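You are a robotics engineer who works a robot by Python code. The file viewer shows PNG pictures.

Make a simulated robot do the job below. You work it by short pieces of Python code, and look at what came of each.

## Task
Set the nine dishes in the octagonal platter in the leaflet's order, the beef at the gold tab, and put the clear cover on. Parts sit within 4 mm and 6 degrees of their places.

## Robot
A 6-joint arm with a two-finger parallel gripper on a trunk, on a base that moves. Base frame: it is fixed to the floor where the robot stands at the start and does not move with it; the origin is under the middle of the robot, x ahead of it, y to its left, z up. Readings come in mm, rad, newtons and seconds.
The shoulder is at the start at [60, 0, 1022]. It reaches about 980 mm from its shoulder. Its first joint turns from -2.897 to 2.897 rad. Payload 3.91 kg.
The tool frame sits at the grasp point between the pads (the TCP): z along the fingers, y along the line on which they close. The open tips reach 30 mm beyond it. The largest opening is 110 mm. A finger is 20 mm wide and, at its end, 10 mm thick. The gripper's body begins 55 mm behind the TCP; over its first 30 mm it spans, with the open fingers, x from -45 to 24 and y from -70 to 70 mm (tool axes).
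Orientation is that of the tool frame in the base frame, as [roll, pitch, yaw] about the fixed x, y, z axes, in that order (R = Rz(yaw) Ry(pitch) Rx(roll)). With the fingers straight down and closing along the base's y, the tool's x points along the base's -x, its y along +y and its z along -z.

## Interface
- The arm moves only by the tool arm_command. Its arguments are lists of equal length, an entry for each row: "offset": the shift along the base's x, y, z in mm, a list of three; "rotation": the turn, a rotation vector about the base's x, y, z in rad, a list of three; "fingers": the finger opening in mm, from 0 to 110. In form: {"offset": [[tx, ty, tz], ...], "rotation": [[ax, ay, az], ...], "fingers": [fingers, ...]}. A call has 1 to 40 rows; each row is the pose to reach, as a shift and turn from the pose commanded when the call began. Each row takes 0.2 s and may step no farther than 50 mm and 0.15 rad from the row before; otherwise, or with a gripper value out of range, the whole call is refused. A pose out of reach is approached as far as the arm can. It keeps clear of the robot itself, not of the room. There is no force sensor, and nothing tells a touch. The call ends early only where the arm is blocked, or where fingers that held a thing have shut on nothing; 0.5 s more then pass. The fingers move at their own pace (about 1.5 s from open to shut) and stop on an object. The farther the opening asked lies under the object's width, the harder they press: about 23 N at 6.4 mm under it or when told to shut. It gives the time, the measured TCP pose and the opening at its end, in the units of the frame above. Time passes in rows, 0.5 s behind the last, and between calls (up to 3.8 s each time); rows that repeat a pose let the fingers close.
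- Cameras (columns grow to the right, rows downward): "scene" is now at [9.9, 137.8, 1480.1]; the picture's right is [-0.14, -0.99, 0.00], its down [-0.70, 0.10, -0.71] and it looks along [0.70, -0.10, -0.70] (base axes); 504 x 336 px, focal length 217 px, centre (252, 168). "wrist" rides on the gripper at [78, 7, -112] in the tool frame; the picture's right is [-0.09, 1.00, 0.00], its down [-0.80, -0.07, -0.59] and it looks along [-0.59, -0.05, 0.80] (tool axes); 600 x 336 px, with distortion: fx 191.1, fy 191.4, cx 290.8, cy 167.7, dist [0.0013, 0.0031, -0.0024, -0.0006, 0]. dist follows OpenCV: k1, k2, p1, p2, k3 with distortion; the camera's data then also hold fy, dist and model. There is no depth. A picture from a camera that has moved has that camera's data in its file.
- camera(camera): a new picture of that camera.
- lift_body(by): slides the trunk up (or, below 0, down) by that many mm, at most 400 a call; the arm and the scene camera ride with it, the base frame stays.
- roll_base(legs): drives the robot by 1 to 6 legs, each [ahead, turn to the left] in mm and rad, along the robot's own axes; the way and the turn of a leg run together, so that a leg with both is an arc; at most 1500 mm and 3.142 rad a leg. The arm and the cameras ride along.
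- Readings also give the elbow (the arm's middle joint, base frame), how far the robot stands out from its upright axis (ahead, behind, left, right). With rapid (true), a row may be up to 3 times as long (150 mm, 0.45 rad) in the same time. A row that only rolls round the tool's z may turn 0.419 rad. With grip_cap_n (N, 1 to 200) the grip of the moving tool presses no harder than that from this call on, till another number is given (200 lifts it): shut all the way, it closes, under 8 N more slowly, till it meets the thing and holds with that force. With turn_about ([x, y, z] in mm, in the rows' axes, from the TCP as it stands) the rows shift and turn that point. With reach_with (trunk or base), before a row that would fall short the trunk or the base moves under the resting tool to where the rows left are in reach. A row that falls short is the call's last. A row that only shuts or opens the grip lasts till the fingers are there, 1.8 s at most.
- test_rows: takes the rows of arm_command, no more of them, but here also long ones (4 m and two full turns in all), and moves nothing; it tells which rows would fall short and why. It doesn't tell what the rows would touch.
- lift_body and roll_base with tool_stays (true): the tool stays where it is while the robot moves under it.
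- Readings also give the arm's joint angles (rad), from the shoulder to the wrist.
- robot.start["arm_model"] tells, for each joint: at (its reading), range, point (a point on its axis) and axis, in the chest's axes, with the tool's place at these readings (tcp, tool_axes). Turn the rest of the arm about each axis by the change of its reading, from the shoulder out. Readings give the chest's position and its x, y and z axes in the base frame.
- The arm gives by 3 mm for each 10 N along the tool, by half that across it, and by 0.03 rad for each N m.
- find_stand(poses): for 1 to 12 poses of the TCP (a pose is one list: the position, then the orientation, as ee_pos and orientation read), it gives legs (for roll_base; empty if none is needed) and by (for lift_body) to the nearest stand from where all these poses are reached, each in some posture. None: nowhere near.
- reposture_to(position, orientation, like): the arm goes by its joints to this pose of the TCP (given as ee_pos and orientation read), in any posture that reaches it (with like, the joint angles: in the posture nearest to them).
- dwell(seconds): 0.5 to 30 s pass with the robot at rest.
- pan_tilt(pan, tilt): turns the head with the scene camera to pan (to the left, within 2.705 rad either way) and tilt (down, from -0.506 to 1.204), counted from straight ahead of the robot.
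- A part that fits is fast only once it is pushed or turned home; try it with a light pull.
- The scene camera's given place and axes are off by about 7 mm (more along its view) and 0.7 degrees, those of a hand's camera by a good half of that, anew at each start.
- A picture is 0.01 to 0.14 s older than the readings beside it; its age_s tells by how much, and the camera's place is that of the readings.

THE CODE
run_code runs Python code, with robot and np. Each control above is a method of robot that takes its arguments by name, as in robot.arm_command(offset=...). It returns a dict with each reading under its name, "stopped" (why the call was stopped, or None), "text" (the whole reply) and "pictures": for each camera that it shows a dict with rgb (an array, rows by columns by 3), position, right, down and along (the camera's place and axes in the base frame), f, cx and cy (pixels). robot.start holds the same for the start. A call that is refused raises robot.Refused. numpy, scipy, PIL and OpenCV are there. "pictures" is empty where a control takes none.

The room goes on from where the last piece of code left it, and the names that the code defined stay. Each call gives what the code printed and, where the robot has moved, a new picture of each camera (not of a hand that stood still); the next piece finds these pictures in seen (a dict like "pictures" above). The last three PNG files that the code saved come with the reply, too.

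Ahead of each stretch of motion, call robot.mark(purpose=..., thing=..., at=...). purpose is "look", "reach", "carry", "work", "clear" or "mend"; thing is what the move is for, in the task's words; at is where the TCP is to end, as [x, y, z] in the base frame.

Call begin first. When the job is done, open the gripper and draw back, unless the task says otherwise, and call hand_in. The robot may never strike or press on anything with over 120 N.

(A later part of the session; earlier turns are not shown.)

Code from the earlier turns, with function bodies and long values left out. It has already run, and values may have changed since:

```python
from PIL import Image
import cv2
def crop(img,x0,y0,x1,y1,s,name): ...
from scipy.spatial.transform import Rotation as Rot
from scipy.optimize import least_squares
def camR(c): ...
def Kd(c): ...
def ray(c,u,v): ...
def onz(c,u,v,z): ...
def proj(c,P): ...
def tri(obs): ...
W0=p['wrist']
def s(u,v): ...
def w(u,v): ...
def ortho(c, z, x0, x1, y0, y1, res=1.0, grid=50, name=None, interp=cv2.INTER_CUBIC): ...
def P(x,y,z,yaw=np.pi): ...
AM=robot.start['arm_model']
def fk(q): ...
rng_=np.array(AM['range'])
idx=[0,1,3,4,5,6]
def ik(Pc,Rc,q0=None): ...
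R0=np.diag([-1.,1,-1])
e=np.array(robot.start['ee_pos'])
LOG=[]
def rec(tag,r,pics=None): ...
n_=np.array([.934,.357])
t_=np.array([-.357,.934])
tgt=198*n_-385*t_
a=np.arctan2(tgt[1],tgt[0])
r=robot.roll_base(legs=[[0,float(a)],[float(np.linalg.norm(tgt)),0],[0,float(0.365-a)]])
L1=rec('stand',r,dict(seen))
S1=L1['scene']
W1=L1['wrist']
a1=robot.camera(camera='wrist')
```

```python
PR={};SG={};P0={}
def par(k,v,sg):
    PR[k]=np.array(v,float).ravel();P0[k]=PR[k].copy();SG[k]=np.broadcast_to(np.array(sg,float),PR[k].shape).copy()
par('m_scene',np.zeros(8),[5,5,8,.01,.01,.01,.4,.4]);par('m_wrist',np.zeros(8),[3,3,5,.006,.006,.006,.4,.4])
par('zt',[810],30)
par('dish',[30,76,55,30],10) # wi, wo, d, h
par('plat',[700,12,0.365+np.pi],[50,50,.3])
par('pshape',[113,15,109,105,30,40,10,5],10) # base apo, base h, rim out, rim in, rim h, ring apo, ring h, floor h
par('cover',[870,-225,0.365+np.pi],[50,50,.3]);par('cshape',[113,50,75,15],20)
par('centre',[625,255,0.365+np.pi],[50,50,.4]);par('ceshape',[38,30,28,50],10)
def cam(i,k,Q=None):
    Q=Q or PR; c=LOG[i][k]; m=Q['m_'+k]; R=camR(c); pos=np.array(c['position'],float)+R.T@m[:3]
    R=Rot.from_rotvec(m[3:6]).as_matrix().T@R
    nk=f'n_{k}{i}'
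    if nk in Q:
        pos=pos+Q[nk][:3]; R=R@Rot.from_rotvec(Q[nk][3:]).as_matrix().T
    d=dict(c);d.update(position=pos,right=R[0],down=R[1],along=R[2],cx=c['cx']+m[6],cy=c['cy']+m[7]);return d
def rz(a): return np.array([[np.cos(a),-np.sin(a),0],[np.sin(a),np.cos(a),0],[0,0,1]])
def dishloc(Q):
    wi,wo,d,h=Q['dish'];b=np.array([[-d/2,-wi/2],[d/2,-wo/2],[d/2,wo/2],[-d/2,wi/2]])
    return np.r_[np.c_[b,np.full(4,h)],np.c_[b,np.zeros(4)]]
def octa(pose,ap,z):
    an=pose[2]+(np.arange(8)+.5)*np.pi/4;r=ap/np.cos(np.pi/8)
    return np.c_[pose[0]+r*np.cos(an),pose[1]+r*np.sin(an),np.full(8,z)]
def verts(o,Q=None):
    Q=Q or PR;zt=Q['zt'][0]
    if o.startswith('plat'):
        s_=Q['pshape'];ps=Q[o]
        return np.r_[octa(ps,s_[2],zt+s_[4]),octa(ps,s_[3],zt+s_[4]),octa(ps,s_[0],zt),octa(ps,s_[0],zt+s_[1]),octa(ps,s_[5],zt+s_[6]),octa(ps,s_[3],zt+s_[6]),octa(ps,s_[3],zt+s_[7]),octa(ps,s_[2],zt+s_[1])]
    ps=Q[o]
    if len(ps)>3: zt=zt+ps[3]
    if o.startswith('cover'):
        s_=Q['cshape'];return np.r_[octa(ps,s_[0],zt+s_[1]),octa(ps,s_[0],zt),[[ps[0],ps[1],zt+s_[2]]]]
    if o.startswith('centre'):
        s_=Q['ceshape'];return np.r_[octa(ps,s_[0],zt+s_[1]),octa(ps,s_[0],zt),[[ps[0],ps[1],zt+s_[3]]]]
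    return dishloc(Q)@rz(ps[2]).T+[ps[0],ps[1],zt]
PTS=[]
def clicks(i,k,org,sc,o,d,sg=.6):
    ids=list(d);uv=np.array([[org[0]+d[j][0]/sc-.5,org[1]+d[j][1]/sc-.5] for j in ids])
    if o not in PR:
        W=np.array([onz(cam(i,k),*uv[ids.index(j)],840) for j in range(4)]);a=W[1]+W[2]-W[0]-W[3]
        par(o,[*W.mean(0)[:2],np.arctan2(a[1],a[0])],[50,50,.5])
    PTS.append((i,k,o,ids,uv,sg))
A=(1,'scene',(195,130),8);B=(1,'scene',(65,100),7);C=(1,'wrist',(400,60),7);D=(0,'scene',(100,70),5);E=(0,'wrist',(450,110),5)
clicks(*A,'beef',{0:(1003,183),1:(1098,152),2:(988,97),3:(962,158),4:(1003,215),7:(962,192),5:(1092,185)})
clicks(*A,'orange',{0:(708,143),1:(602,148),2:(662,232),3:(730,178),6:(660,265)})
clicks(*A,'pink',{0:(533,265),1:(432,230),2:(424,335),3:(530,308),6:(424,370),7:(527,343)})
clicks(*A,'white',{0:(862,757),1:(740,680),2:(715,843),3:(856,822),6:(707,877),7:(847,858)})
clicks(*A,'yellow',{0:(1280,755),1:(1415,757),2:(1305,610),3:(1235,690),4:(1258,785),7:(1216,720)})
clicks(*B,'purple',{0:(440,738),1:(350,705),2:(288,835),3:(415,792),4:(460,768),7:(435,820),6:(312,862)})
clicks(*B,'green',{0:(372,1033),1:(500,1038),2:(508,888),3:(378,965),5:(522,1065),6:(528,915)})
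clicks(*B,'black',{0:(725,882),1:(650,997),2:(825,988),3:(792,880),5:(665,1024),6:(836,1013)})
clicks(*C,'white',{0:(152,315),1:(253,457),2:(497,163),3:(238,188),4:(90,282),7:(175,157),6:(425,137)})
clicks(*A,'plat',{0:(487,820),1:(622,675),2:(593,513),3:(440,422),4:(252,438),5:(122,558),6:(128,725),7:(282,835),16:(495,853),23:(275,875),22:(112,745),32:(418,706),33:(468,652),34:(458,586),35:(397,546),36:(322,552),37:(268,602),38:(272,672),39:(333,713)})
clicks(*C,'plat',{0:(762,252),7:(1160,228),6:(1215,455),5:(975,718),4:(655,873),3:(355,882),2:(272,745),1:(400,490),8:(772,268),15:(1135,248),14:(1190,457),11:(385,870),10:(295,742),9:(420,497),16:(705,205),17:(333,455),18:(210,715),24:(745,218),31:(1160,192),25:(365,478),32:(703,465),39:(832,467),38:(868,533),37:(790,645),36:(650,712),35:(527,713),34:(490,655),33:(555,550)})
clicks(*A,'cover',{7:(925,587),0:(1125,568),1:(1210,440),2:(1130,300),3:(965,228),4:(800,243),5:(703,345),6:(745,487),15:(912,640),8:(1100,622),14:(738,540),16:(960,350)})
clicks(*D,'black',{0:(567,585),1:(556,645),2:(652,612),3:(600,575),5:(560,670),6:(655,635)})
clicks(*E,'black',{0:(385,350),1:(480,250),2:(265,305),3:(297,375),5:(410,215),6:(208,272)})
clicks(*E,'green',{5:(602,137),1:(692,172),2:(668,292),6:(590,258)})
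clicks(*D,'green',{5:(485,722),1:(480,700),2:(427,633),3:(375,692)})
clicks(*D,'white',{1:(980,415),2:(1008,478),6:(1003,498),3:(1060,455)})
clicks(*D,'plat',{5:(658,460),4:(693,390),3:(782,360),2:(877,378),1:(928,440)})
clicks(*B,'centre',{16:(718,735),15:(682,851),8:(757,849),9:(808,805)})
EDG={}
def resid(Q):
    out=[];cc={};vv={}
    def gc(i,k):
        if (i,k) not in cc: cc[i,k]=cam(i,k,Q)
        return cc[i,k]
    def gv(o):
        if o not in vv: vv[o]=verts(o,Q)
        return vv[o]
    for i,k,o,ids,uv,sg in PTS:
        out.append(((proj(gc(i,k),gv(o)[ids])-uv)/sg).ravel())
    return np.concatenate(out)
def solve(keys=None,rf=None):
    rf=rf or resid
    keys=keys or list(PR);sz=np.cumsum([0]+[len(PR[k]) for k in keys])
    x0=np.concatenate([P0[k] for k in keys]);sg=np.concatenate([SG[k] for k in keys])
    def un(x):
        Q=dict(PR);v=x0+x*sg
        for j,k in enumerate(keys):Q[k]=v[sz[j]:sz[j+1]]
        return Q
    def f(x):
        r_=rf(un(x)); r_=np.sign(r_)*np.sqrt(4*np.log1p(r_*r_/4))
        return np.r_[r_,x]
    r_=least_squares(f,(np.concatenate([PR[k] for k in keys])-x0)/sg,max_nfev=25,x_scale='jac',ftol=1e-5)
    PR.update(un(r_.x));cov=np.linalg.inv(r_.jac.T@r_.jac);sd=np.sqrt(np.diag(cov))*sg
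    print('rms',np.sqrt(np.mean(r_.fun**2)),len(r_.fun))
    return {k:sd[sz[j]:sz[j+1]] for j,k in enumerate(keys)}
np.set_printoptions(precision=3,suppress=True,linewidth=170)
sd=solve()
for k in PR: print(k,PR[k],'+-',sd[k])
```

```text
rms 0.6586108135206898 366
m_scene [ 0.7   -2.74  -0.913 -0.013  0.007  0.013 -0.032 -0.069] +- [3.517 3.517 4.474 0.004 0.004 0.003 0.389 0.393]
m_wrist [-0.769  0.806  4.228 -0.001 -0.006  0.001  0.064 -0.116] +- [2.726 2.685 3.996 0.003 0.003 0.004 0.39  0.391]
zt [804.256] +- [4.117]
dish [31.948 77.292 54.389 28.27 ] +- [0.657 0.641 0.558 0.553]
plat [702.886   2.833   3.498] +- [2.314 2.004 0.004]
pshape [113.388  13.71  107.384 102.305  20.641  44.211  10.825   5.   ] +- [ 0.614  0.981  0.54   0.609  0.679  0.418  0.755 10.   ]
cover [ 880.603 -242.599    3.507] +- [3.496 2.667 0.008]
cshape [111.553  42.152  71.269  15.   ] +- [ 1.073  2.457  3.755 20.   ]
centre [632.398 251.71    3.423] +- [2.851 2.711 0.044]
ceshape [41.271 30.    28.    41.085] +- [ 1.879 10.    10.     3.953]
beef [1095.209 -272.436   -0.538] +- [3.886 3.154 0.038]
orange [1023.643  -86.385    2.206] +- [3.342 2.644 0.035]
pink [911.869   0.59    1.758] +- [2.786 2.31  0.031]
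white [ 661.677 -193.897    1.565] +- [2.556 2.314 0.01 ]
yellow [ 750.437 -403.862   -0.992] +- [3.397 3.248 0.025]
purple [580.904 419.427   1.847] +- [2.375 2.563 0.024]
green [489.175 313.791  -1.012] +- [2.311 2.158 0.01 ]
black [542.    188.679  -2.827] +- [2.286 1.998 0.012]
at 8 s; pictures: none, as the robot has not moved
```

```python
CUR={'r':r}
def cur():
    r=CUR['r'];R=Rot.from_euler('xyz',r['orientation']).as_matrix();M=R@R0.T
    return np.array(r['ee_pos'],float),R,np.arctan2(M[1,0],M[0,0])
GAP=[110.]
def plan(way,psi=None,gap=None,step=42.,rstep=.135,rad=45.,rwin=(0,1),gwin=(0,.6),dpsi=None,level=True,nmin=2):
    p0,R,ps0=cur();W=[p0]+[np.array(x,float) for x in way]
    pts=[W[0]]
    for j in range(1,len(W)-1):
        a=W[j-1]-W[j];b=W[j+1]-W[j];la=np.linalg.norm(a);lb=np.linalg.norm(b)
        A_=W[j]+a/la*min(rad,la*(.6 if j==1 else .5));B_=W[j]+b/lb*min(rad,lb*.5)
        for t in np.linspace(0,1,15):pts.append((1-t)**2*A_+2*t*(1-t)*W[j]+t*t*B_)
    pts.append(W[-1]);pts=np.array(pts);s_=np.r_[0,np.cumsum(np.linalg.norm(np.diff(pts,axis=0),axis=1)+1e-9)]
    u=np.linspace(0,1,600);X=np.array([np.interp(u*s_[-1],s_,pts[:,j]) for j in range(3)]).T
    if dpsi is None: dpsi=0 if psi is None else psi-ps0
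    f=np.clip((u-rwin[0])/(rwin[1]-rwin[0]),0,1);f=.5*f+.5*f*f*(3-2*f)
    c=np.r_[0,np.cumsum(np.maximum(np.linalg.norm(np.diff(X,axis=0),axis=1)/step,np.abs(np.diff(f)*dpsi)/rstep)+1e-9)]
    N=max(nmin,int(np.ceil(c[-1])))
    while True:
        v=np.minimum(1,np.minimum(np.arange(1,N+1),np.arange(N,0,-1))/2.6)
        if v.sum()>=c[-1]:break
        N+=1
    uu=np.interp(np.cumsum(v)/v.sum()*c[-1],c,u)
    tilt=Rot.from_matrix(rz(ps0)@R0@R.T).as_rotvec()*(1 if level else 0)
    off=[];rot=[];fg=[];g1=GAP[0] if gap is None else gap
    for x in uu:
        off.append([float(np.interp(x,u,X[:,j])-p0[j]) for j in range(3)])
        rot.append([float(y) for y in (Rot.from_rotvec([0,0,np.interp(x,u,f)*dpsi])*Rot.from_rotvec(tilt*x)).as_rotvec()])
        fg.append(float(g1 if x>=gwin[0] else GAP[0]))
    return dict(offset=off,rotation=rot,fingers=fg)
def run(rows,**kw):
    r=robot.arm_command(**rows,**kw);CUR['r']=r;GAP[0]=rows['fingers'][-1]
    p_,R,ps=cur();print('rows',len(rows['fingers']),'stopped',r['stopped'],'pos',p_,'psi %.4f'%ps,'tilt',Rot.from_matrix(R@(rz(ps)@R0).T).as_rotvec(),'gap',r['finger_gap'],'q',r['joint angles'],'chest',r['chest position'])
    if r['stopped']: print(r['text'])
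    return r
def go(*a,**k): return run(plan(*a,**k))
def snap(tag,n=3):
    pics={}
    for k in ('scene','wrist'):
        cs=[robot.camera(camera=k)['pictures'][k] for _ in range(n)]
        c=dict(cs[-1]);c['rgb']=np.round(np.mean([x['rgb'] for x in cs],0)).astype(np.uint8);pics[k]=c
    rec(tag,CUR['r'],pics);i=len(LOG)-1;print('snap',i,tag);return i
b=PR['beef'];tg=[b[0],b[1],915]
rows=plan([[950,-330,1010],tg],psi=b[2]+np.pi/2,gap=76,rad=150)
print(robot.test_rows(**rows)['text'])
robot.mark(purpose='reach',thing='beef dish',at=[float(b[0]),float(b[1]),852])
run(rows);i=snap('above beef')
crop(LOG[i]['wrist']['rgb'],190,50,410,210,7,'a.png')
crop(W0['rgb'],170,110,430,215,6,'b.png')
```

```text
every row is in reach
rows 13 stopped None pos [1095.  -273.4  916.3] psi 1.0356 tilt [0.001 0.002 0.   ] gap 75.9 q [0.421, 1.014, 0.0, 0.873, 0.002, 1.257, -1.058] chest [317.1, -282.5, 1022.6]
snap 2 above beef
at 11 s; pictures: scene, wrist, a.png, b.png
```

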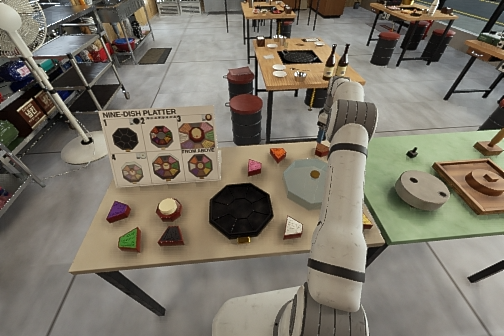

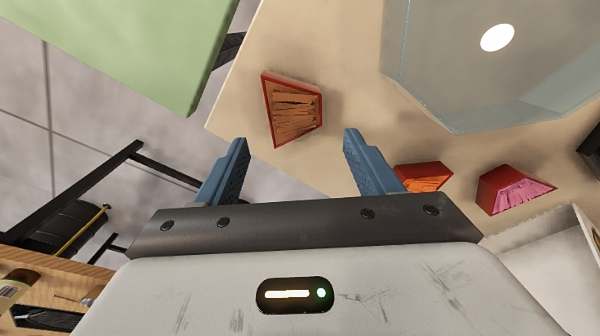

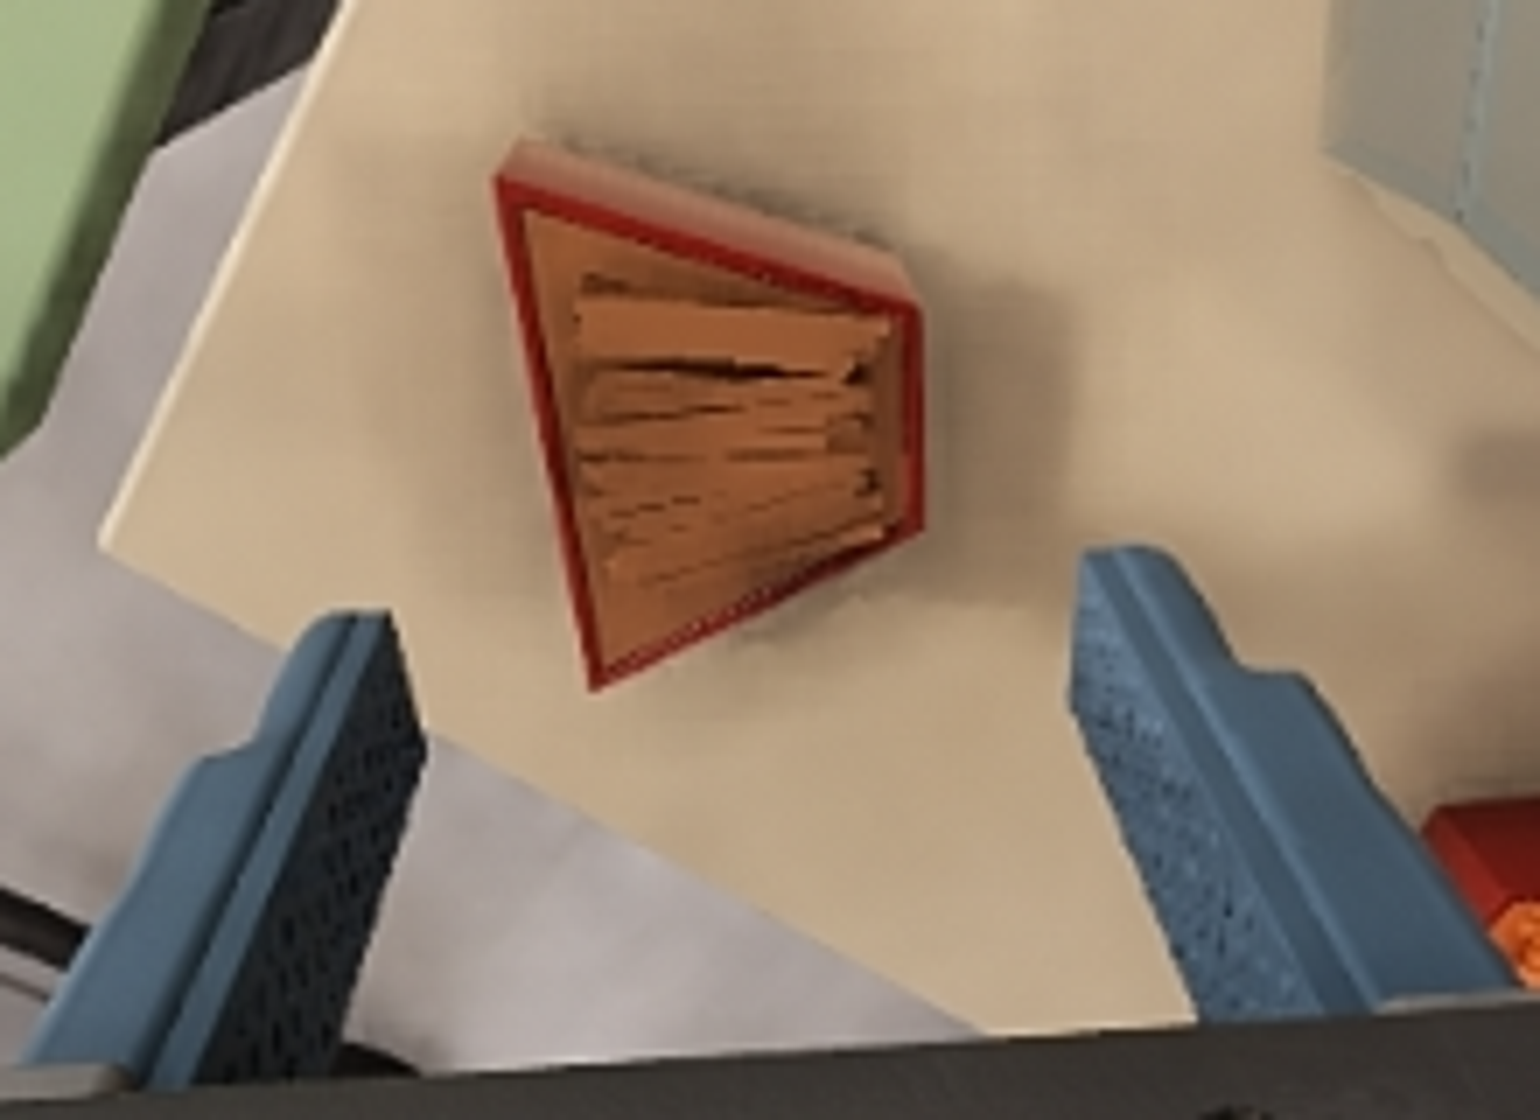

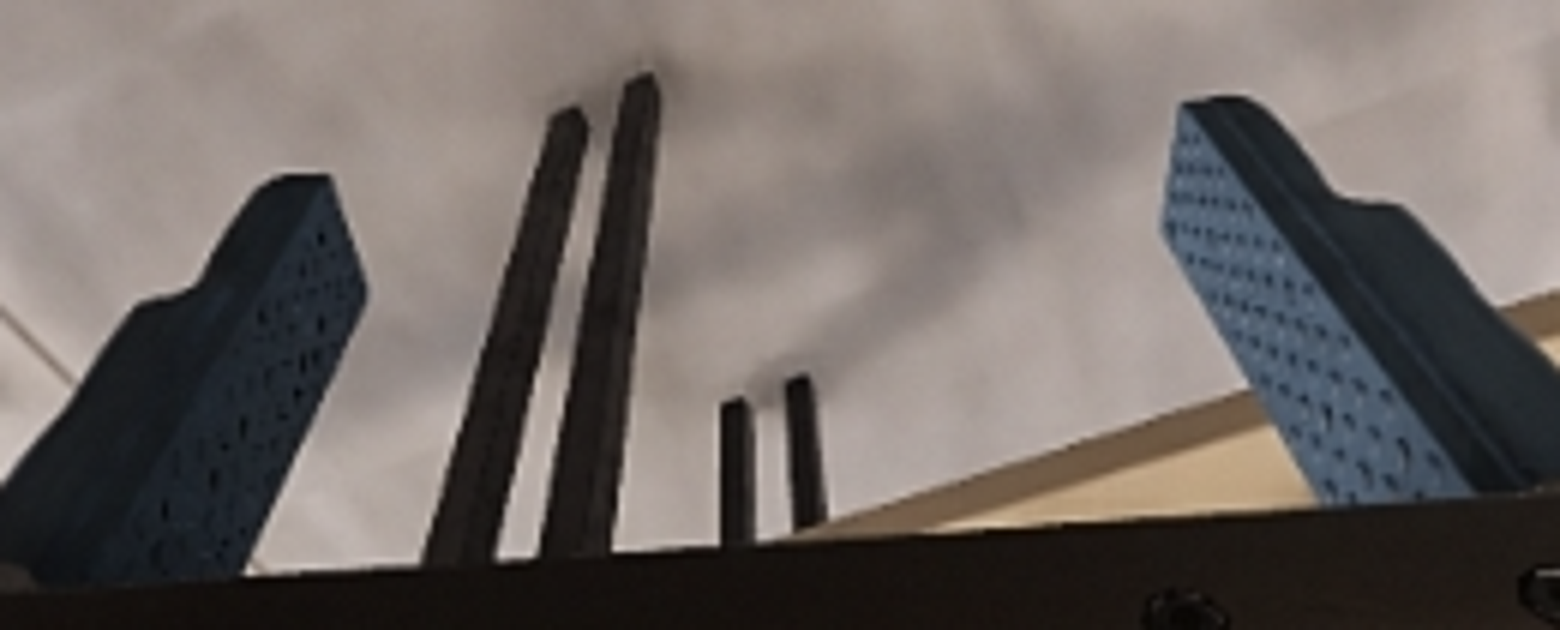

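```python
par('fing',[10,30,0],[.5,.4,.3])
_verts=verts
def verts(o,Q=None):
    Q=Q or PR
    if o.startswith('tips'):
        L=LOG[int(o[4:])];w_,z_,e_=Q['fing'];g=L['gap']/2+e_
        X=np.array([[w_,-g,z_],[-w_,-g,z_],[w_,g,z_],[-w_,g,z_]])@L['R'].T+L['p']
        return X
    if o.startswith('held'):   # held_<name>@<i>: pose in the levelled tool frame [x,y,z(top),yaw,rx,ry]
        nm,i=o.split('@');L=LOG[int(i)];h=Q[nm]
        if 'centre' in nm: s_=Q['ceshape'];X=np.r_[octa([0,0,0],s_[0],0),octa([0,0,0],s_[0],-s_[1]),[[0,0,s_[3]-s_[1]]]]
        elif 'cover' in nm: s_=Q['cshape'];X=np.r_[octa([0,0,0],s_[0],0),octa([0,0,0],s_[0],-s_[1]),[[0,0,s_[2]-s_[1]]]]
        else: X=dishloc(Q)-[0,0,Q['dish'][3]]
        X=X@(Rot.from_rotvec([h[4],h[5],0]).as_matrix()@rz(h[3])).T+h[:3]
        return X@(L['R']@R0.T).T+L['p']
    return _verts(o,Q)
def camo(i,k,o,Q):
    if k=='wrist' and o[:4] in('tips','held'):
        return cam(i,k,{'m_wrist':Q['m_wrist']})
    return cam(i,k,Q)
def clicks(i,k,org,sc,o,d,sg=.6):
    ids=list(d);uv=np.array([[org[0]+d[j][0]/sc-.5,org[1]+d[j][1]/sc-.5] for j in ids]);PTS.append((i,k,o,ids,uv,sg))
def noise(i,k='wrist'):
    if f'n_{k}{i}' not in PR: par(f'n_{k}{i}',np.zeros(6),[.3,.3,.3,.0008,.0008,.0008])
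par('bias',[0,0],.2)
def resid(Q,only=None):
    out=[];cc={};vv={}
    def gc(i,k,o):
        key=(i,k,o[:4] in('tips','held'))
        if key not in cc: cc[key]=camo(i,k,o,Q)
        return cc[key]
    def gv(o):
        if o not in vv: vv[o]=verts(o,Q)
        return vv[o]
    for i,k,o,ids,uv,sg in PTS:
        if only and not only(i,k,o): continue
        out.append(((proj(gc(i,k,o),gv(o)[ids])-uv)/sg).ravel())
    for (i,k,o),(ia,ib,uv,sg,sil) in EDG.items():
        if only and not only(i,k,o): continue
        V=proj(gc(i,k,o),gv(o));d=V[ib]-V[ia];d/=np.linalg.norm(d,axis=1)[:,None];e=uv-V[ia]
        out.append((e[:,0]*d[:,1]-e[:,1]*d[:,0]-sil*Q['bias'][int(k=='wrist')])/sg)
    return np.concatenate(out)
F=(2,'wrist',(190,50),7)
clicks(*F,'tips2',{0:(388,610),1:(428,750),2:(1083,550),3:(1070,700)},.4)
clicks(0,'wrist',(170,110),6,'tips0',{0:(330,174),1:(368,293),2:(1180,102),3:(1160,230)},.4)
clicks(*F,'beef',{0:(922,305),1:(493,175),2:(590,693),3:(925,530),5:(522,138),4:(895,252)})
for j in range(3):noise(j)
noise(0,'scene');noise(1,'scene')
import time;t0=time.time();sd=solve();print(time.time()-t0)
for k in PR:
    if k[:2]!='n_':print(k,PR[k],'+-',sd[k])
from scipy.ndimage import map_coordinates
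from scipy.spatial import ConvexHull
def gmask(i):
    m=np.zeros((336,600),np.uint8)
    cv2.fillPoly(m,[np.array([[62,336],[123,246],[148,204],[195,200],[445,186],[470,205],[488,235],[562,336]])],1)
    L=LOG[i];c=cam(i,'wrist',{'m_wrist':PR['m_wrist']});g=L['gap']/2
    for s_ in(-1,1):
        for (z0,z1,t) in[(30,-55,11),(0,-55,20)]:
            X=np.array([[x,s_*(g+y),z] for x in(-10.5,10.5) for y in(0,t) for z in(z0,z1)])@L['R'].T+L['p']
            cv2.fillConvexPoly(m,cv2.convexHull(np.round(proj(c,X)).astype(np.int32)),1)
    return m
def wire(o):
    ring=lambda a,n:[(a+j,a+(j+1)%n) for j in range(n)]
    if o.startswith('plat'): return ring(0,8)+ring(8,8)+ring(16,8)+ring(24,8)+ring(32,8)+[(32+j,40+j) for j in range(8)]
    n=8 if('cover' in o or 'centre' in o) else 4
    return ring(0,n)+ring(n,n)+[(j,j+n) for j in range(n)]
def edges(i,k,o,occ=(),rng=2.,lines=None,thr=8,skip=(),polys=()):
    c=camo(i,k,o,PR);X=verts(o);V=proj(c,X);img=LOG[i][k]['rgb'].astype(float);H,W=img.shape[:2]
    m=gmask(i) if k=='wrist' else np.zeros((H,W),np.uint8)
    for q in occ:
        cq=camo(i,k,q,PR);Xq=verts(q)
        if 'centre' in q: Xq=np.r_[Xq,Xq[16]+octa([0,0,0],PR['ceshape'][2],0)]
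        if ((Xq-cq['position'])@cq['along']).min()>10: cv2.fillConvexPoly(m,cv2.convexHull(np.round(proj(cq,Xq)).astype(np.int32)),1)
    for pl in polys: cv2.fillPoly(m,[np.array(pl,np.int32)],1)
    m=cv2.dilate(m,np.ones((5,5),np.uint8))
    if ((X-c['position'])@c['along']).min()<10: return 0
    n=32 if o.startswith('plat') else 16 if len(V)>8 else 8
    hv=ConvexHull(V[:n]).vertices;ls=[(hv[j],hv[(j+1)%len(hv)],1) for j in range(len(hv))]
    if lines: ls+=[(a,b,0) for a,b in lines]
    R_=[]
    for a,b,sil in ls:
        if (a,b) in skip or (b,a) in skip: continue
        d=V[b]-V[a];l=np.linalg.norm(d)
        if l<5 or l>700: continue
        d/=l;nn=np.array([d[1],-d[0]]);ts=np.linspace(2,l-2,max(2,min(14,int(l/2.5))));ss=np.arange(-rng-.5,rng+.51,.125);rows=[]
        for t in ts:
            q=V[a]+t*d
            if not(4<q[0]<W-5 and 4<q[1]<H-5) or m[int(round(q[1])),int(round(q[0]))]: continue
            G=q+ss[:,None,None]*nn+np.array([-.8,0,.8])[None,:,None]*d
            pr=cv2.remap(img.astype(np.float32),G[...,0].astype(np.float32),G[...,1].astype(np.float32),cv2.INTER_CUBIC).mean(1)
            g=np.linalg.norm(pr[8:]-pr[:-8],axis=1);j=g.argmax()
            if g[j]<thr*1.7 or j in(0,len(g)-1): continue
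            w_=np.clip(g-.7*g[j],0,None)*(np.abs(np.arange(len(g))-j)<8)
            rows.append((a,b,*(q+nn*(w_@ss[4:-4])/w_.sum()),.15+6/g[j],sil))
        R_+=[(*x[:4],x[4]*max(1,np.sqrt(len(rows)/3)),x[5]) for x in rows]
    if not R_: EDG.pop((i,k,o),None);return 0
    R_=np.array(R_);EDG[i,k,o]=(R_[:,0].astype(int),R_[:,1].astype(int),R_[:,2:4],R_[:,4],R_[:,5]);return len(R_)
def show(i,k,objs,box,sc,name,gam=1.):
    x0,y0,x1,y1=box;img=(255*(LOG[i][k]['rgb'][y0:y1,x0:x1]/255.)**gam).astype(np.uint8)
    im=cv2.resize(img,None,fx=sc,fy=sc,interpolation=cv2.INTER_CUBIC)
    T=lambda q:tuple(int(x) for x in np.round(((np.array(q)-[x0,y0]+.5)*sc-.5)*16))
    for o in objs:
        c=camo(i,k,o,PR);X=verts(o)
        if ((X-c['position'])@c['along']).min()<10: continue
        V=proj(c,X)
        for a,b in wire(o): cv2.line(im,T(V[a]),T(V[b]),(0,255,255),1,cv2.LINE_AA,4)
        if (i,k,o) in EDG:
            for q in EDG[i,k,o][2]: cv2.circle(im,T(q),28,(255,255,0),-1,cv2.LINE_AA,4)
    Image.fromarray(im).save(name)
DN=['beef','purple','white','orange','black','pink','green','yellow']
show(2,'wrist',['beef','orange','pink','cover','plat'],(240,0,600,230),4,'a.png')
show(1,'wrist',['white','yellow','cover','plat'],(280,60,600,210),5,'b.png')
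```

```text
rms 0.7098115191554513 429
1.6659431457519531
m_scene [ 3.442 -1.903 -1.973 -0.015  0.006  0.014 -0.067 -0.083] +- [3.095 3.147 2.716 0.004 0.003 0.003 0.388 0.392]
m_wrist [-4.401 -2.356  9.592  0.001  0.     0.002  0.07  -0.178] +- [0.495 0.605 1.153 0.003 0.002 0.002 0.381 0.385]
zt [800.785] +- [1.867]
dish [32.553 77.594 54.807 28.34 ] +- [0.524 0.562 0.45  0.529]
plat [701.592   0.507   3.501] +- [1.382 1.343 0.003]
pshape [113.413  13.578 107.474 102.334  20.491  44.257  10.725   5.   ] +- [ 0.534  1.035  0.472  0.535  0.768  0.403  0.845 10.   ]
cover [ 880.015 -245.581    3.508] +- [2.405 1.259 0.007]
cshape [111.787  42.236  71.512  15.   ] +- [ 1.024  2.471  3.772 20.   ]
centre [631.296 250.52    3.421] +- [2.588 2.668 0.044]
ceshape [41.456 30.    28.    41.24 ] +- [ 1.885 10.    10.     3.975]
beef [1092.682 -275.148   -0.515] +- [0.652 0.705 0.007]
orange [1022.966  -88.93     2.207] +- [2.371 1.698 0.034]
pink [911.232  -1.688   1.759] +- [2.016 1.611 0.031]
white [ 661.063 -196.798    1.567] +- [1.139 1.101 0.01 ]
yellow [ 749.743 -407.486   -0.991] +- [1.855 1.61  0.024]
purple [579.584 419.083   1.846] +- [2.259 2.682 0.023]
green [487.436 313.012  -1.008] +- [1.891 2.11  0.01 ]
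black [540.56  187.265  -2.827] +- [1.732 1.709 0.012]
fing [ 9.59  29.934  0.144] +- [0.182 0.397 0.277]
bias [0. 0.] +- [0.2 0.2]
at 11 s; pictures: a.png, b.png
```

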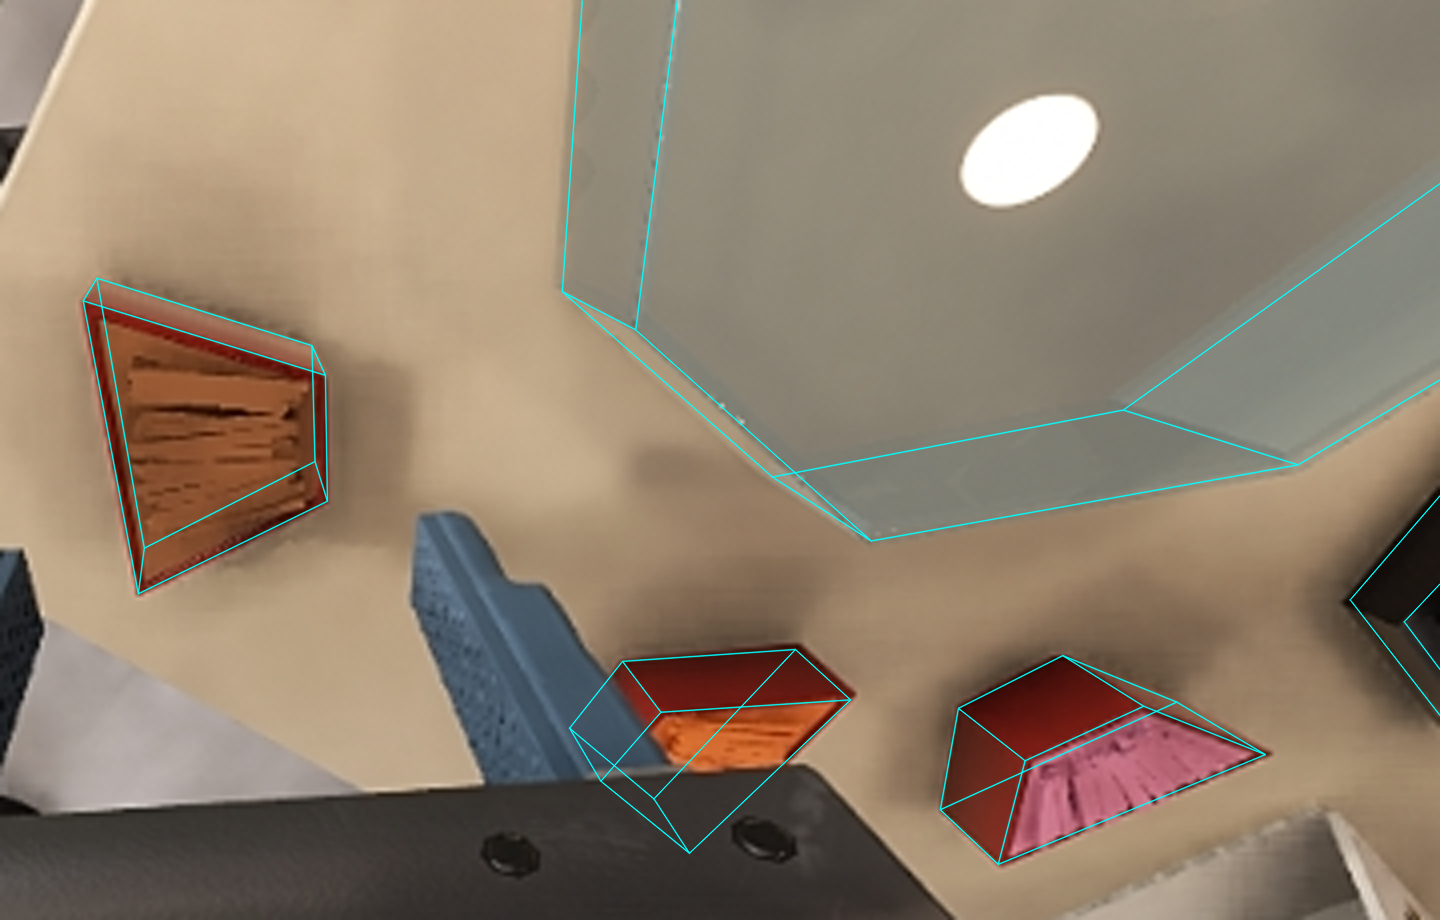

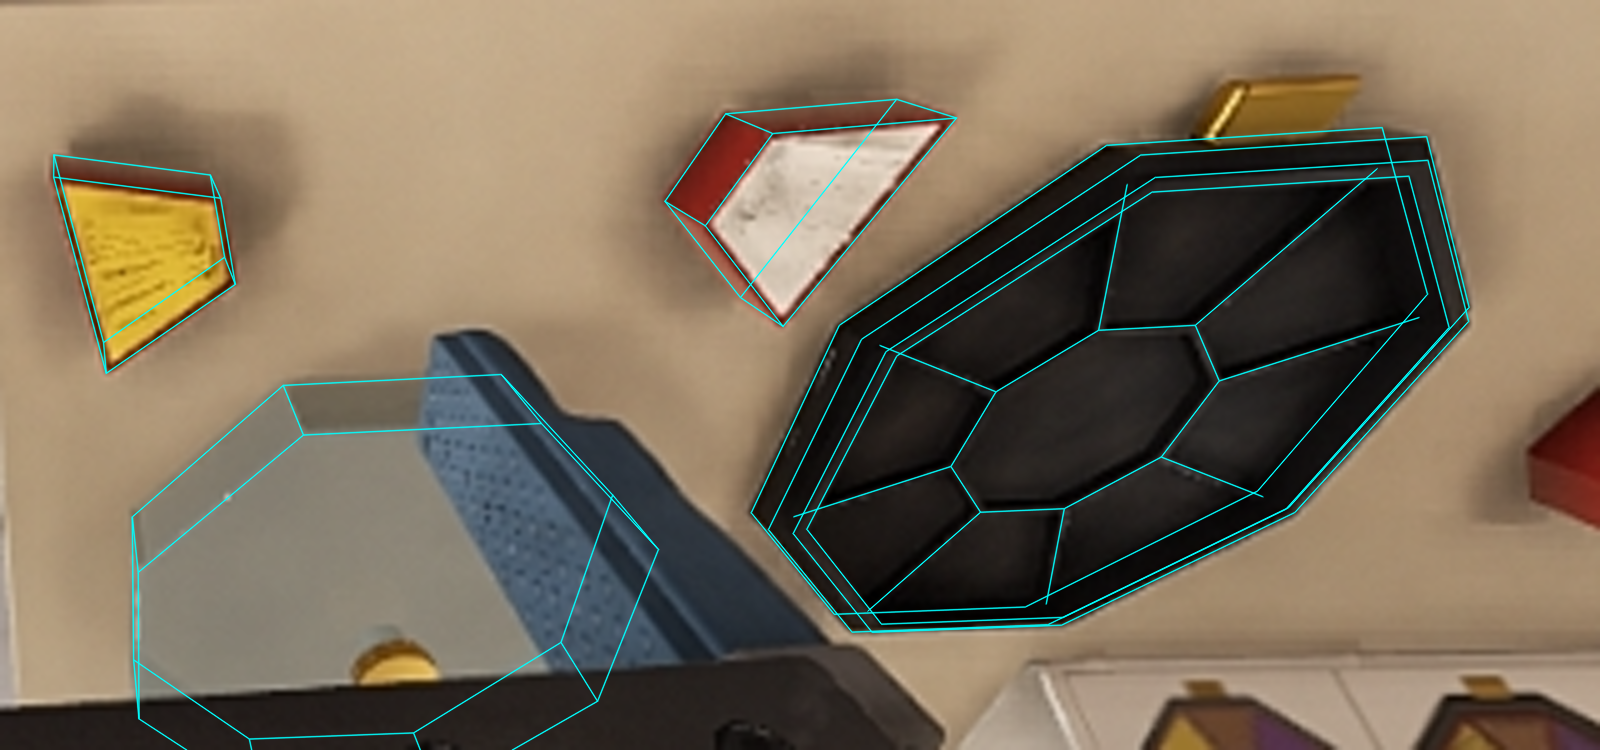

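```python
for k in('scene','wrist'):
    old=PR['m_'+k].copy();par('m_'+k,np.zeros(10),[5,5,10,.01,.01,.01,.6,.6,.004,.002 if k=='wrist' else .001]);PR['m_'+k][:8]=old
_cam=cam
def cam(i,k,Q=None):
    Q=Q or PR;d=_cam(i,k,Q);m=Q['m_'+k];d['fy']=d.get('fy',d['f'])*(1+m[8]);d['f']=d['f']*(1+m[8]);d['dist']=np.array(d.get('dist',np.zeros(5)),float)+[m[9],0,0,0,0];return d
for it in range(2):
    for o in DN+['plat','cover']:
        edges(0,'scene',o,occ=['cover'] if o=='beef' else ['beef'] if o=='cover' else [],rng=1.5)
        edges(1,'scene',o,rng=1.5,polys=[[(385,205),(340,262),(400,262)]])
    for o in('white','yellow','plat','cover'): edges(1,'wrist',o)
    for o in('beef','orange','pink','plat'): edges(2,'wrist',o)
    edges(0,'wrist','black',occ=['centre']);edges(0,'wrist','green',occ=['purple'])
    t0=time.time();sd=solve();print(time.time()-t0)
def rep(keys=None):
    for k in keys or sd:
        if k[:2]!='n_':print(k,PR[k],'+-',sd.get(k))
rep()
show(2,'wrist',['beef','orange','pink','cover','plat'],(240,0,600,230),4,'a.png')
show(1,'scene',DN+['cover','plat','centre'],(95,135,385,260),5,'b.png')
```

```text
rms 0.8754796880178689 1362
4.974838495254517
rms 0.8592266261152567 1394
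5.51407527923584
m_scene [ 7.275 -3.091 -1.627 -0.018  0.007  0.013  0.872 -0.118  0.001  0.   ] +- [1.714 1.358 2.883 0.002 0.002 0.001 0.418 0.51  0.003 0.001]
m_wrist [-4.069 -2.382 10.34   0.007 -0.    -0.     0.31  -1.183 -0.001  0.001] +- [0.462 0.462 1.243 0.003 0.002 0.001 0.474 0.456 0.003 0.001]
zt [798.645] +- [1.195]
dish [32.615 78.416 55.227 29.611] +- [0.269 0.268 0.204 0.211]
plat [702.314   0.538   3.499] +- [0.79  0.663 0.002]
pshape [113.749  14.731 107.658 102.492  21.619  44.3    11.467   5.   ] +- [ 0.205  0.441  0.341  0.441  0.404  0.389  0.543 10.   ]
cover [ 878.565 -246.056    3.509] +- [0.833 0.6   0.005]
cshape [112.325  46.856  74.173  15.   ] +- [ 0.324  0.721  3.228 20.   ]
centre [631.775 249.846   3.422] +- [2.132 2.136 0.044]
ceshape [41.461 30.    28.    41.317] +- [ 1.883 10.    10.     3.982]
beef [1092.618 -274.944   -0.512] +- [0.542 0.547 0.004]
orange [1021.134  -88.867    2.248] +- [0.561 0.662 0.011]
pink [910.846  -2.251   1.771] +- [0.655 0.653 0.006]
white [ 660.653 -197.503    1.562] +- [0.762 0.648 0.006]
yellow [ 749.41  -409.615   -1.   ] +- [0.823 0.61  0.009]
purple [579.843 417.651   1.865] +- [1.222 1.001 0.008]
green [487.494 311.914  -1.016] +- [1.148 0.97  0.005]
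black [540.392 186.106  -2.839] +- [0.998 0.845 0.006]
fing [ 9.533 29.989  0.08 ] +- [0.18  0.399 0.279]
bias [-0.143 -0.049] +- [0.029 0.065]
at 11 s; pictures: a.png, b.png
```

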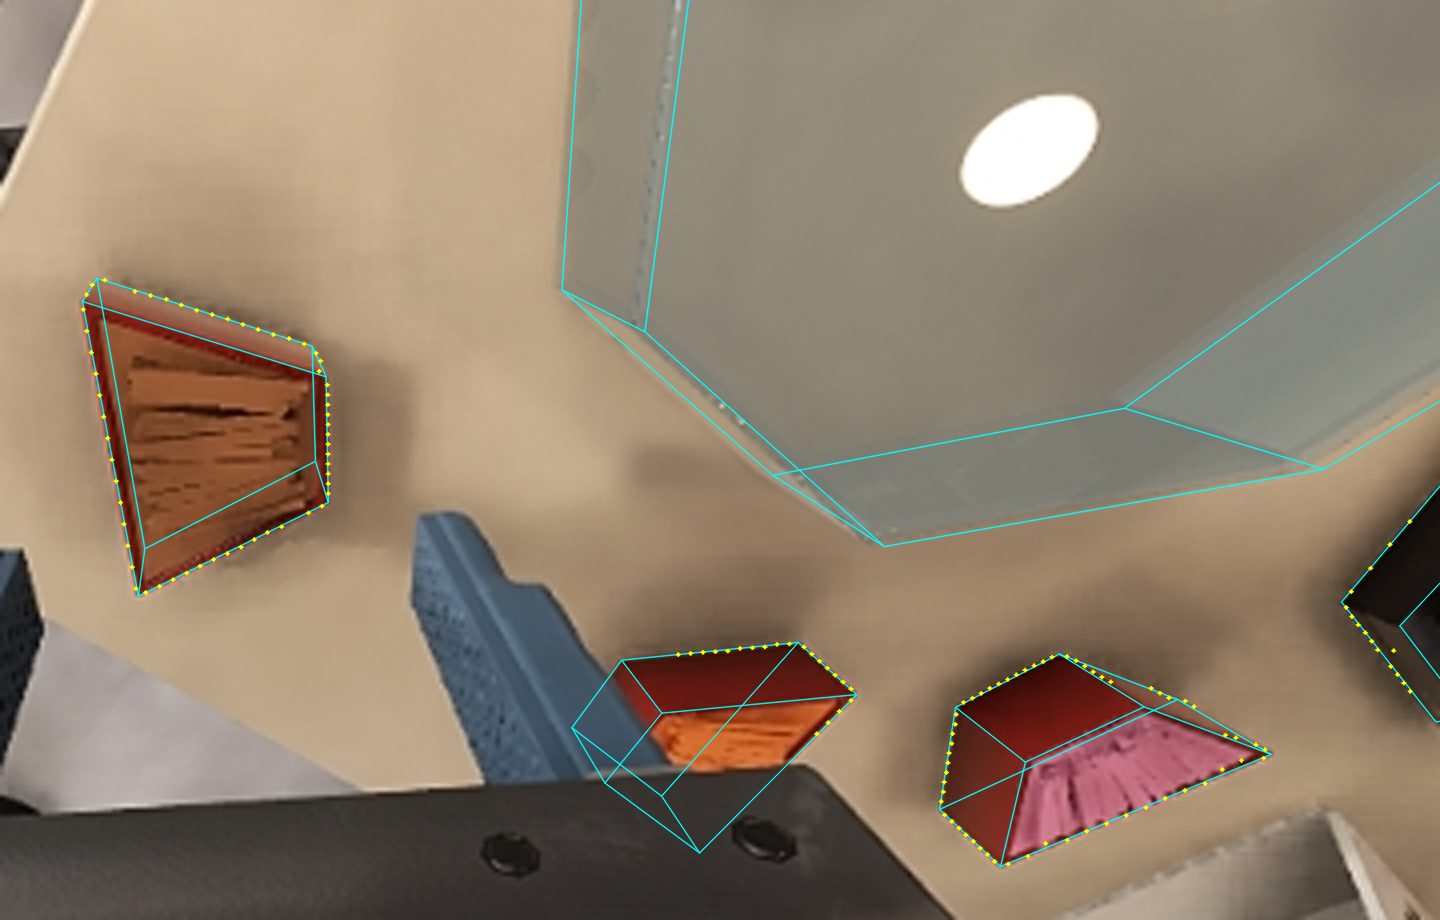

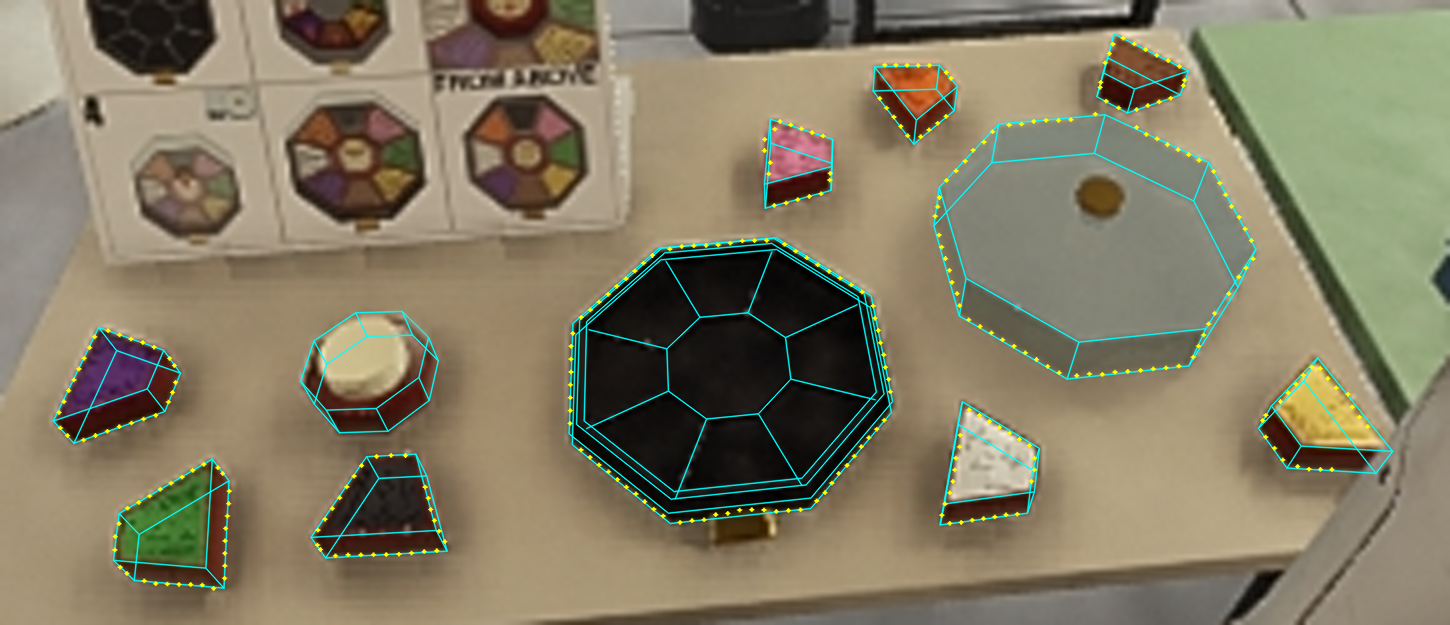

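```python
def wrap(a): return (a+np.pi)%(2*np.pi)-np.pi
def fl(x): return [float(v) for v in x]
def grip(g,**k): return run(dict(offset=[[0,0,0]],rotation=[[0,0,0]],fingers=[float(g)]),**k)
RS=[73.9]
def slot(nm,pl='plat'):
    p_=PR[pl];a=p_[2]-DN.index(nm)*np.pi/4
    return np.array([p_[0]+RS[0]*np.cos(a),p_[1]+RS[0]*np.sin(a),wrap(a)])
b=PR['beef'].copy();ZG=848.
robot.mark(purpose='reach',thing='beef dish',at=fl([b[0],b[1],ZG]))
go([[b[0],b[1],880],[b[0],b[1],ZG]],psi=b[2]+np.pi/2,step=25,rwin=(0,.5),rad=15)
grip(48)
```

```text
rows 5 stopped None pos [1092.6 -274.1  845.7] psi 1.0596 tilt [-0.     0.002 -0.   ] gap 75.9 q [0.421, 1.082, 0.0, 0.934, 0.002, 1.127, -1.079] chest [317.3, -282.5, 1022.6]
rows 1 stopped None pos [1094.1 -273.   847.6] psi 1.0596 tilt [-0.     0.002 -0.   ] gap 55.3 q [0.421, 1.082, 0.0, 0.93, 0.002, 1.131, -1.079] chest [317.2, -282.5, 1022.7]
at 14 s; pictures: scene, wrist
```

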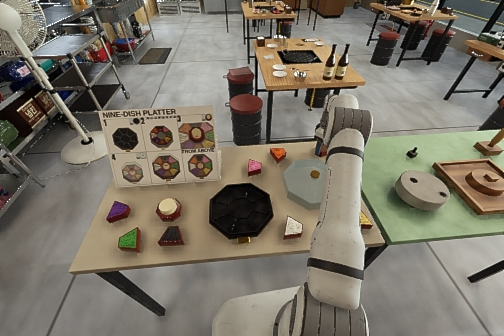

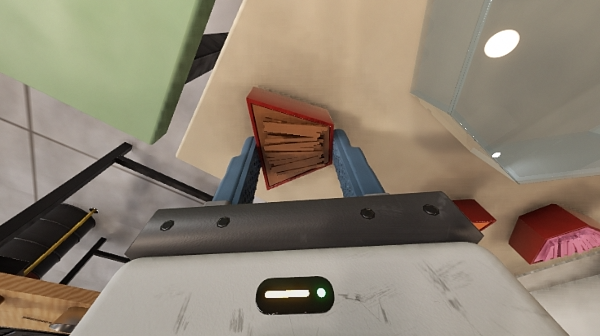

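```python
i=snap('beef gripped')
for L in LOG:
    c=L['wrist'];print(L['tag'],L['R'].T@(c['position']-L['p']),Rot.from_matrix(camR(c)@L['R']).as_rotvec()*1000,c['position'])
print(seen['wrist']['position'])
for _ in range(3):
    a1=robot.camera(camera='wrist');print(a1.keys(),a1['pictures']['wrist']['position'])
show(i,'wrist',['beef'],(200,60,400,210),7,'a.png')
```

```text
snap 3 beef gripped
start [  78.997    7.399 -112.796] [  480.089   528.27  -1596.194] [ 217.6 -302.9 1180.6]
stand [  78.617    7.841 -112.905] [  479.924   526.422 -1596.046] [ 635.6 -476.6 1180.9]
above beef [  77.75     8.486 -113.378] [  481.144   526.989 -1596.824] [1048.3 -336.1 1029.7]
beef gripped [  78.599    8.667 -112.508] [  482.756   527.624 -1598.526] [1048.3 -337.3  960.2]
[1048.3 -337.3  960.2]
dict_keys(['stopped', 'text', 'taken', 'pictures']) [1048.3 -337.3  960.2]
dict_keys(['stopped', 'text', 'taken', 'pictures']) [1048.3 -337.3  960.2]
dict_keys(['stopped', 'text', 'taken', 'pictures']) [1048.3 -337.3  960.2]
at 14 s; pictures: a.png
```

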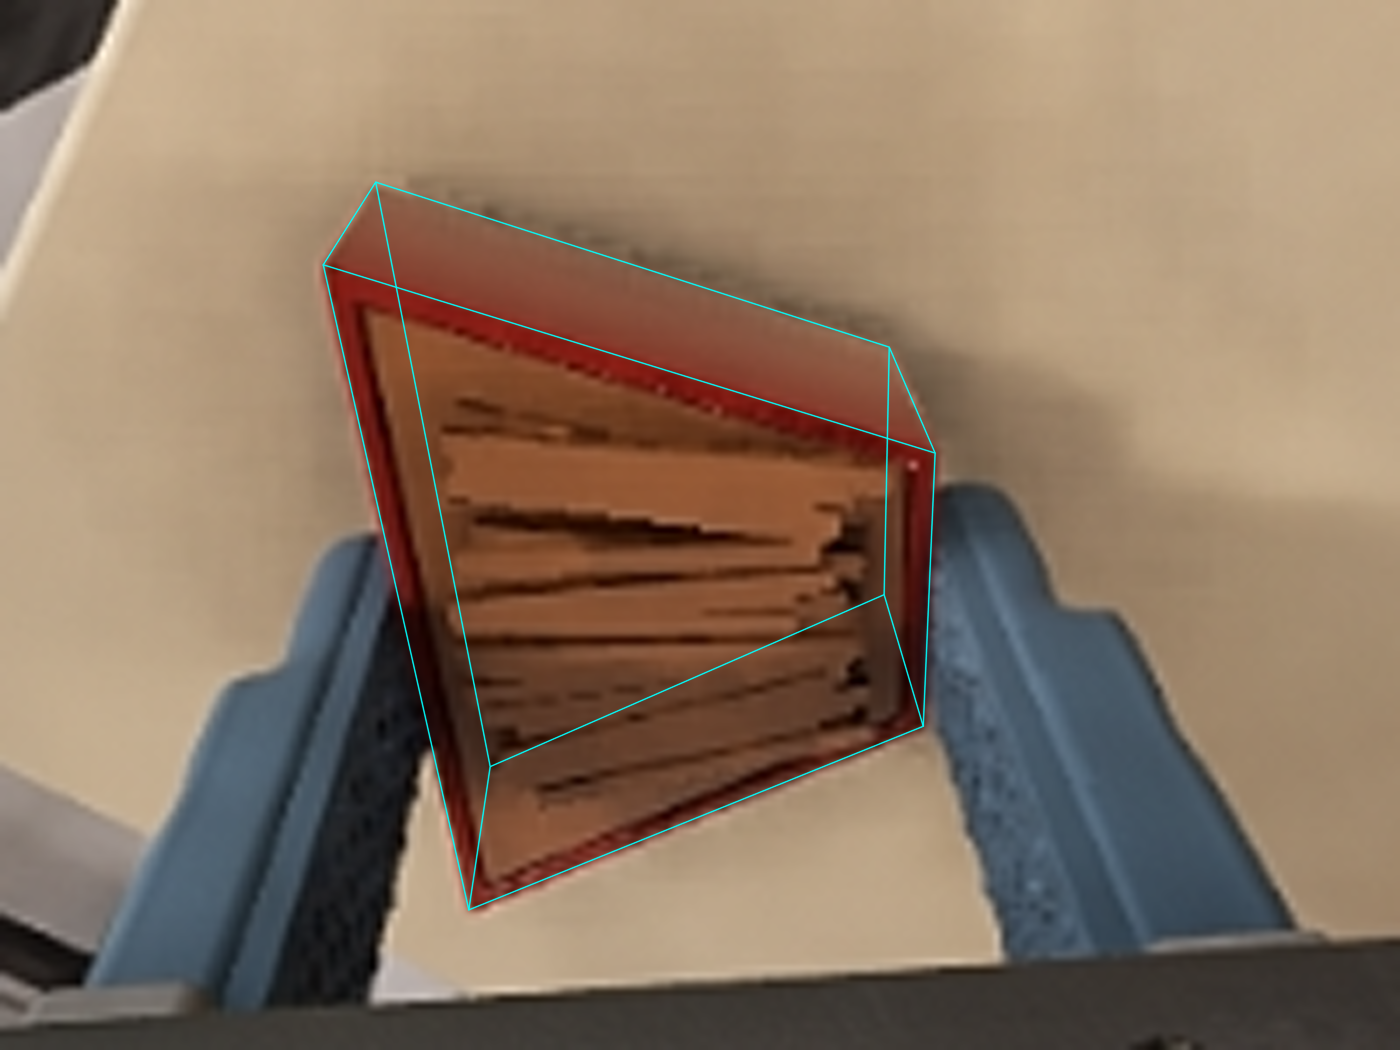

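```python
MT=np.array([78.4,7.45,-112.45]);MR=Rot.from_matrix([camR(L['wrist'])@L['R'] for L in LOG]).mean().as_matrix()
def fixL(L):
    c=L['wrist'];L.setdefault('p_read',L['p']);L.setdefault('R_read',L['R']);L['R']=camR(c).T@MR;L['p']=c['position']-L['R']@MT
for L in LOG: fixL(L)
_snap=snap
def snap(tag,n=3):
    i=_snap(tag,n);fixL(LOG[i]);noise(i);CUR['snap']=(CUR['r'],i);print(' tool',LOG[i]['p'],'read',LOG[i]['p_read']);return i
def cur():
    r=CUR['r']
    if 'snap' in CUR and CUR['snap'][0] is r: L=LOG[CUR['snap'][1]];p_,R=L['p'].copy(),L['R']
    else: R=Rot.from_euler('xyz',r['orientation']).as_matrix();p_=np.array(r['ee_pos'],float)
    M=R@R0.T;return p_,R,np.arctan2(M[1,0],M[0,0])
CUR['snap']=(CUR['r'],3);noise(3)
def mkheld(nm,i):
    L=LOG[i];M=L['R']@R0.T;ps=np.arctan2(M[1,0],M[0,0]);b=PR[nm]
    h=PR['ceshape'][1] if nm=='centre' else PR['cshape'][1] if nm=='cover' else PR['dish'][3]
    t=M.T@(np.array([b[0],b[1],PR['zt'][0]+h])-L['p'])
    par('held_'+nm,[*t,wrap(b[2]-ps),0,0],[2,2,.7,.03,.01,.015]);print('held',PR['held_'+nm])
mkheld('beef',3)
def tcp_for(nm,tgt,psi_near):
    h=PR['held_'+nm];ps=psi_near+wrap(tgt[2]-h[3]-psi_near)
    return np.array(tgt[:2])-(rz(ps)@h[:3])[:2],ps
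xy,ps=tcp_for('beef',slot('beef'),-1.2);print(xy,ps)
p_,_,_=cur()
rows=plan([[p_[0],p_[1],945],[850,-150,950],[xy[0],xy[1],935],[xy[0],xy[1],890]],psi=ps,rad=60,rwin=(.07,.95))
print(robot.test_rows(**rows)['text'])
robot.mark(purpose='carry',thing='beef dish',at=fl([*xy,854]))
run(rows);i=snap('beef over pocket')
show(i,'wrist',['held_beef@%d'%i,'plat'],(150,0,560,230),4,'a.png',.6)
crop((255*(LOG[i]['wrist']['rgb']/255.)**.6).astype(np.uint8),200,0,520,220,5,'b.png')
```

```text
held [ -2.353  -0.981 -19.487  -1.57    0.      0.   ]
[634.836 -27.204] -1.2137533777988636
every row is in reach
rows 21 stopped None pos [633.9 -29.9 888.5] psi -1.2136 tilt [-0.003  0.004 -0.   ] gap 55.2 q [-0.318, 0.253, 0.0, 2.381, 0.0, 0.513, 1.93] chest [317.1, -282.6, 1022.7]
snap 4 beef over pocket
 tool [633.394 -28.176 889.924] read [633.9 -29.9 888.5]
at 19 s; pictures: scene, wrist, a.png, b.png
```

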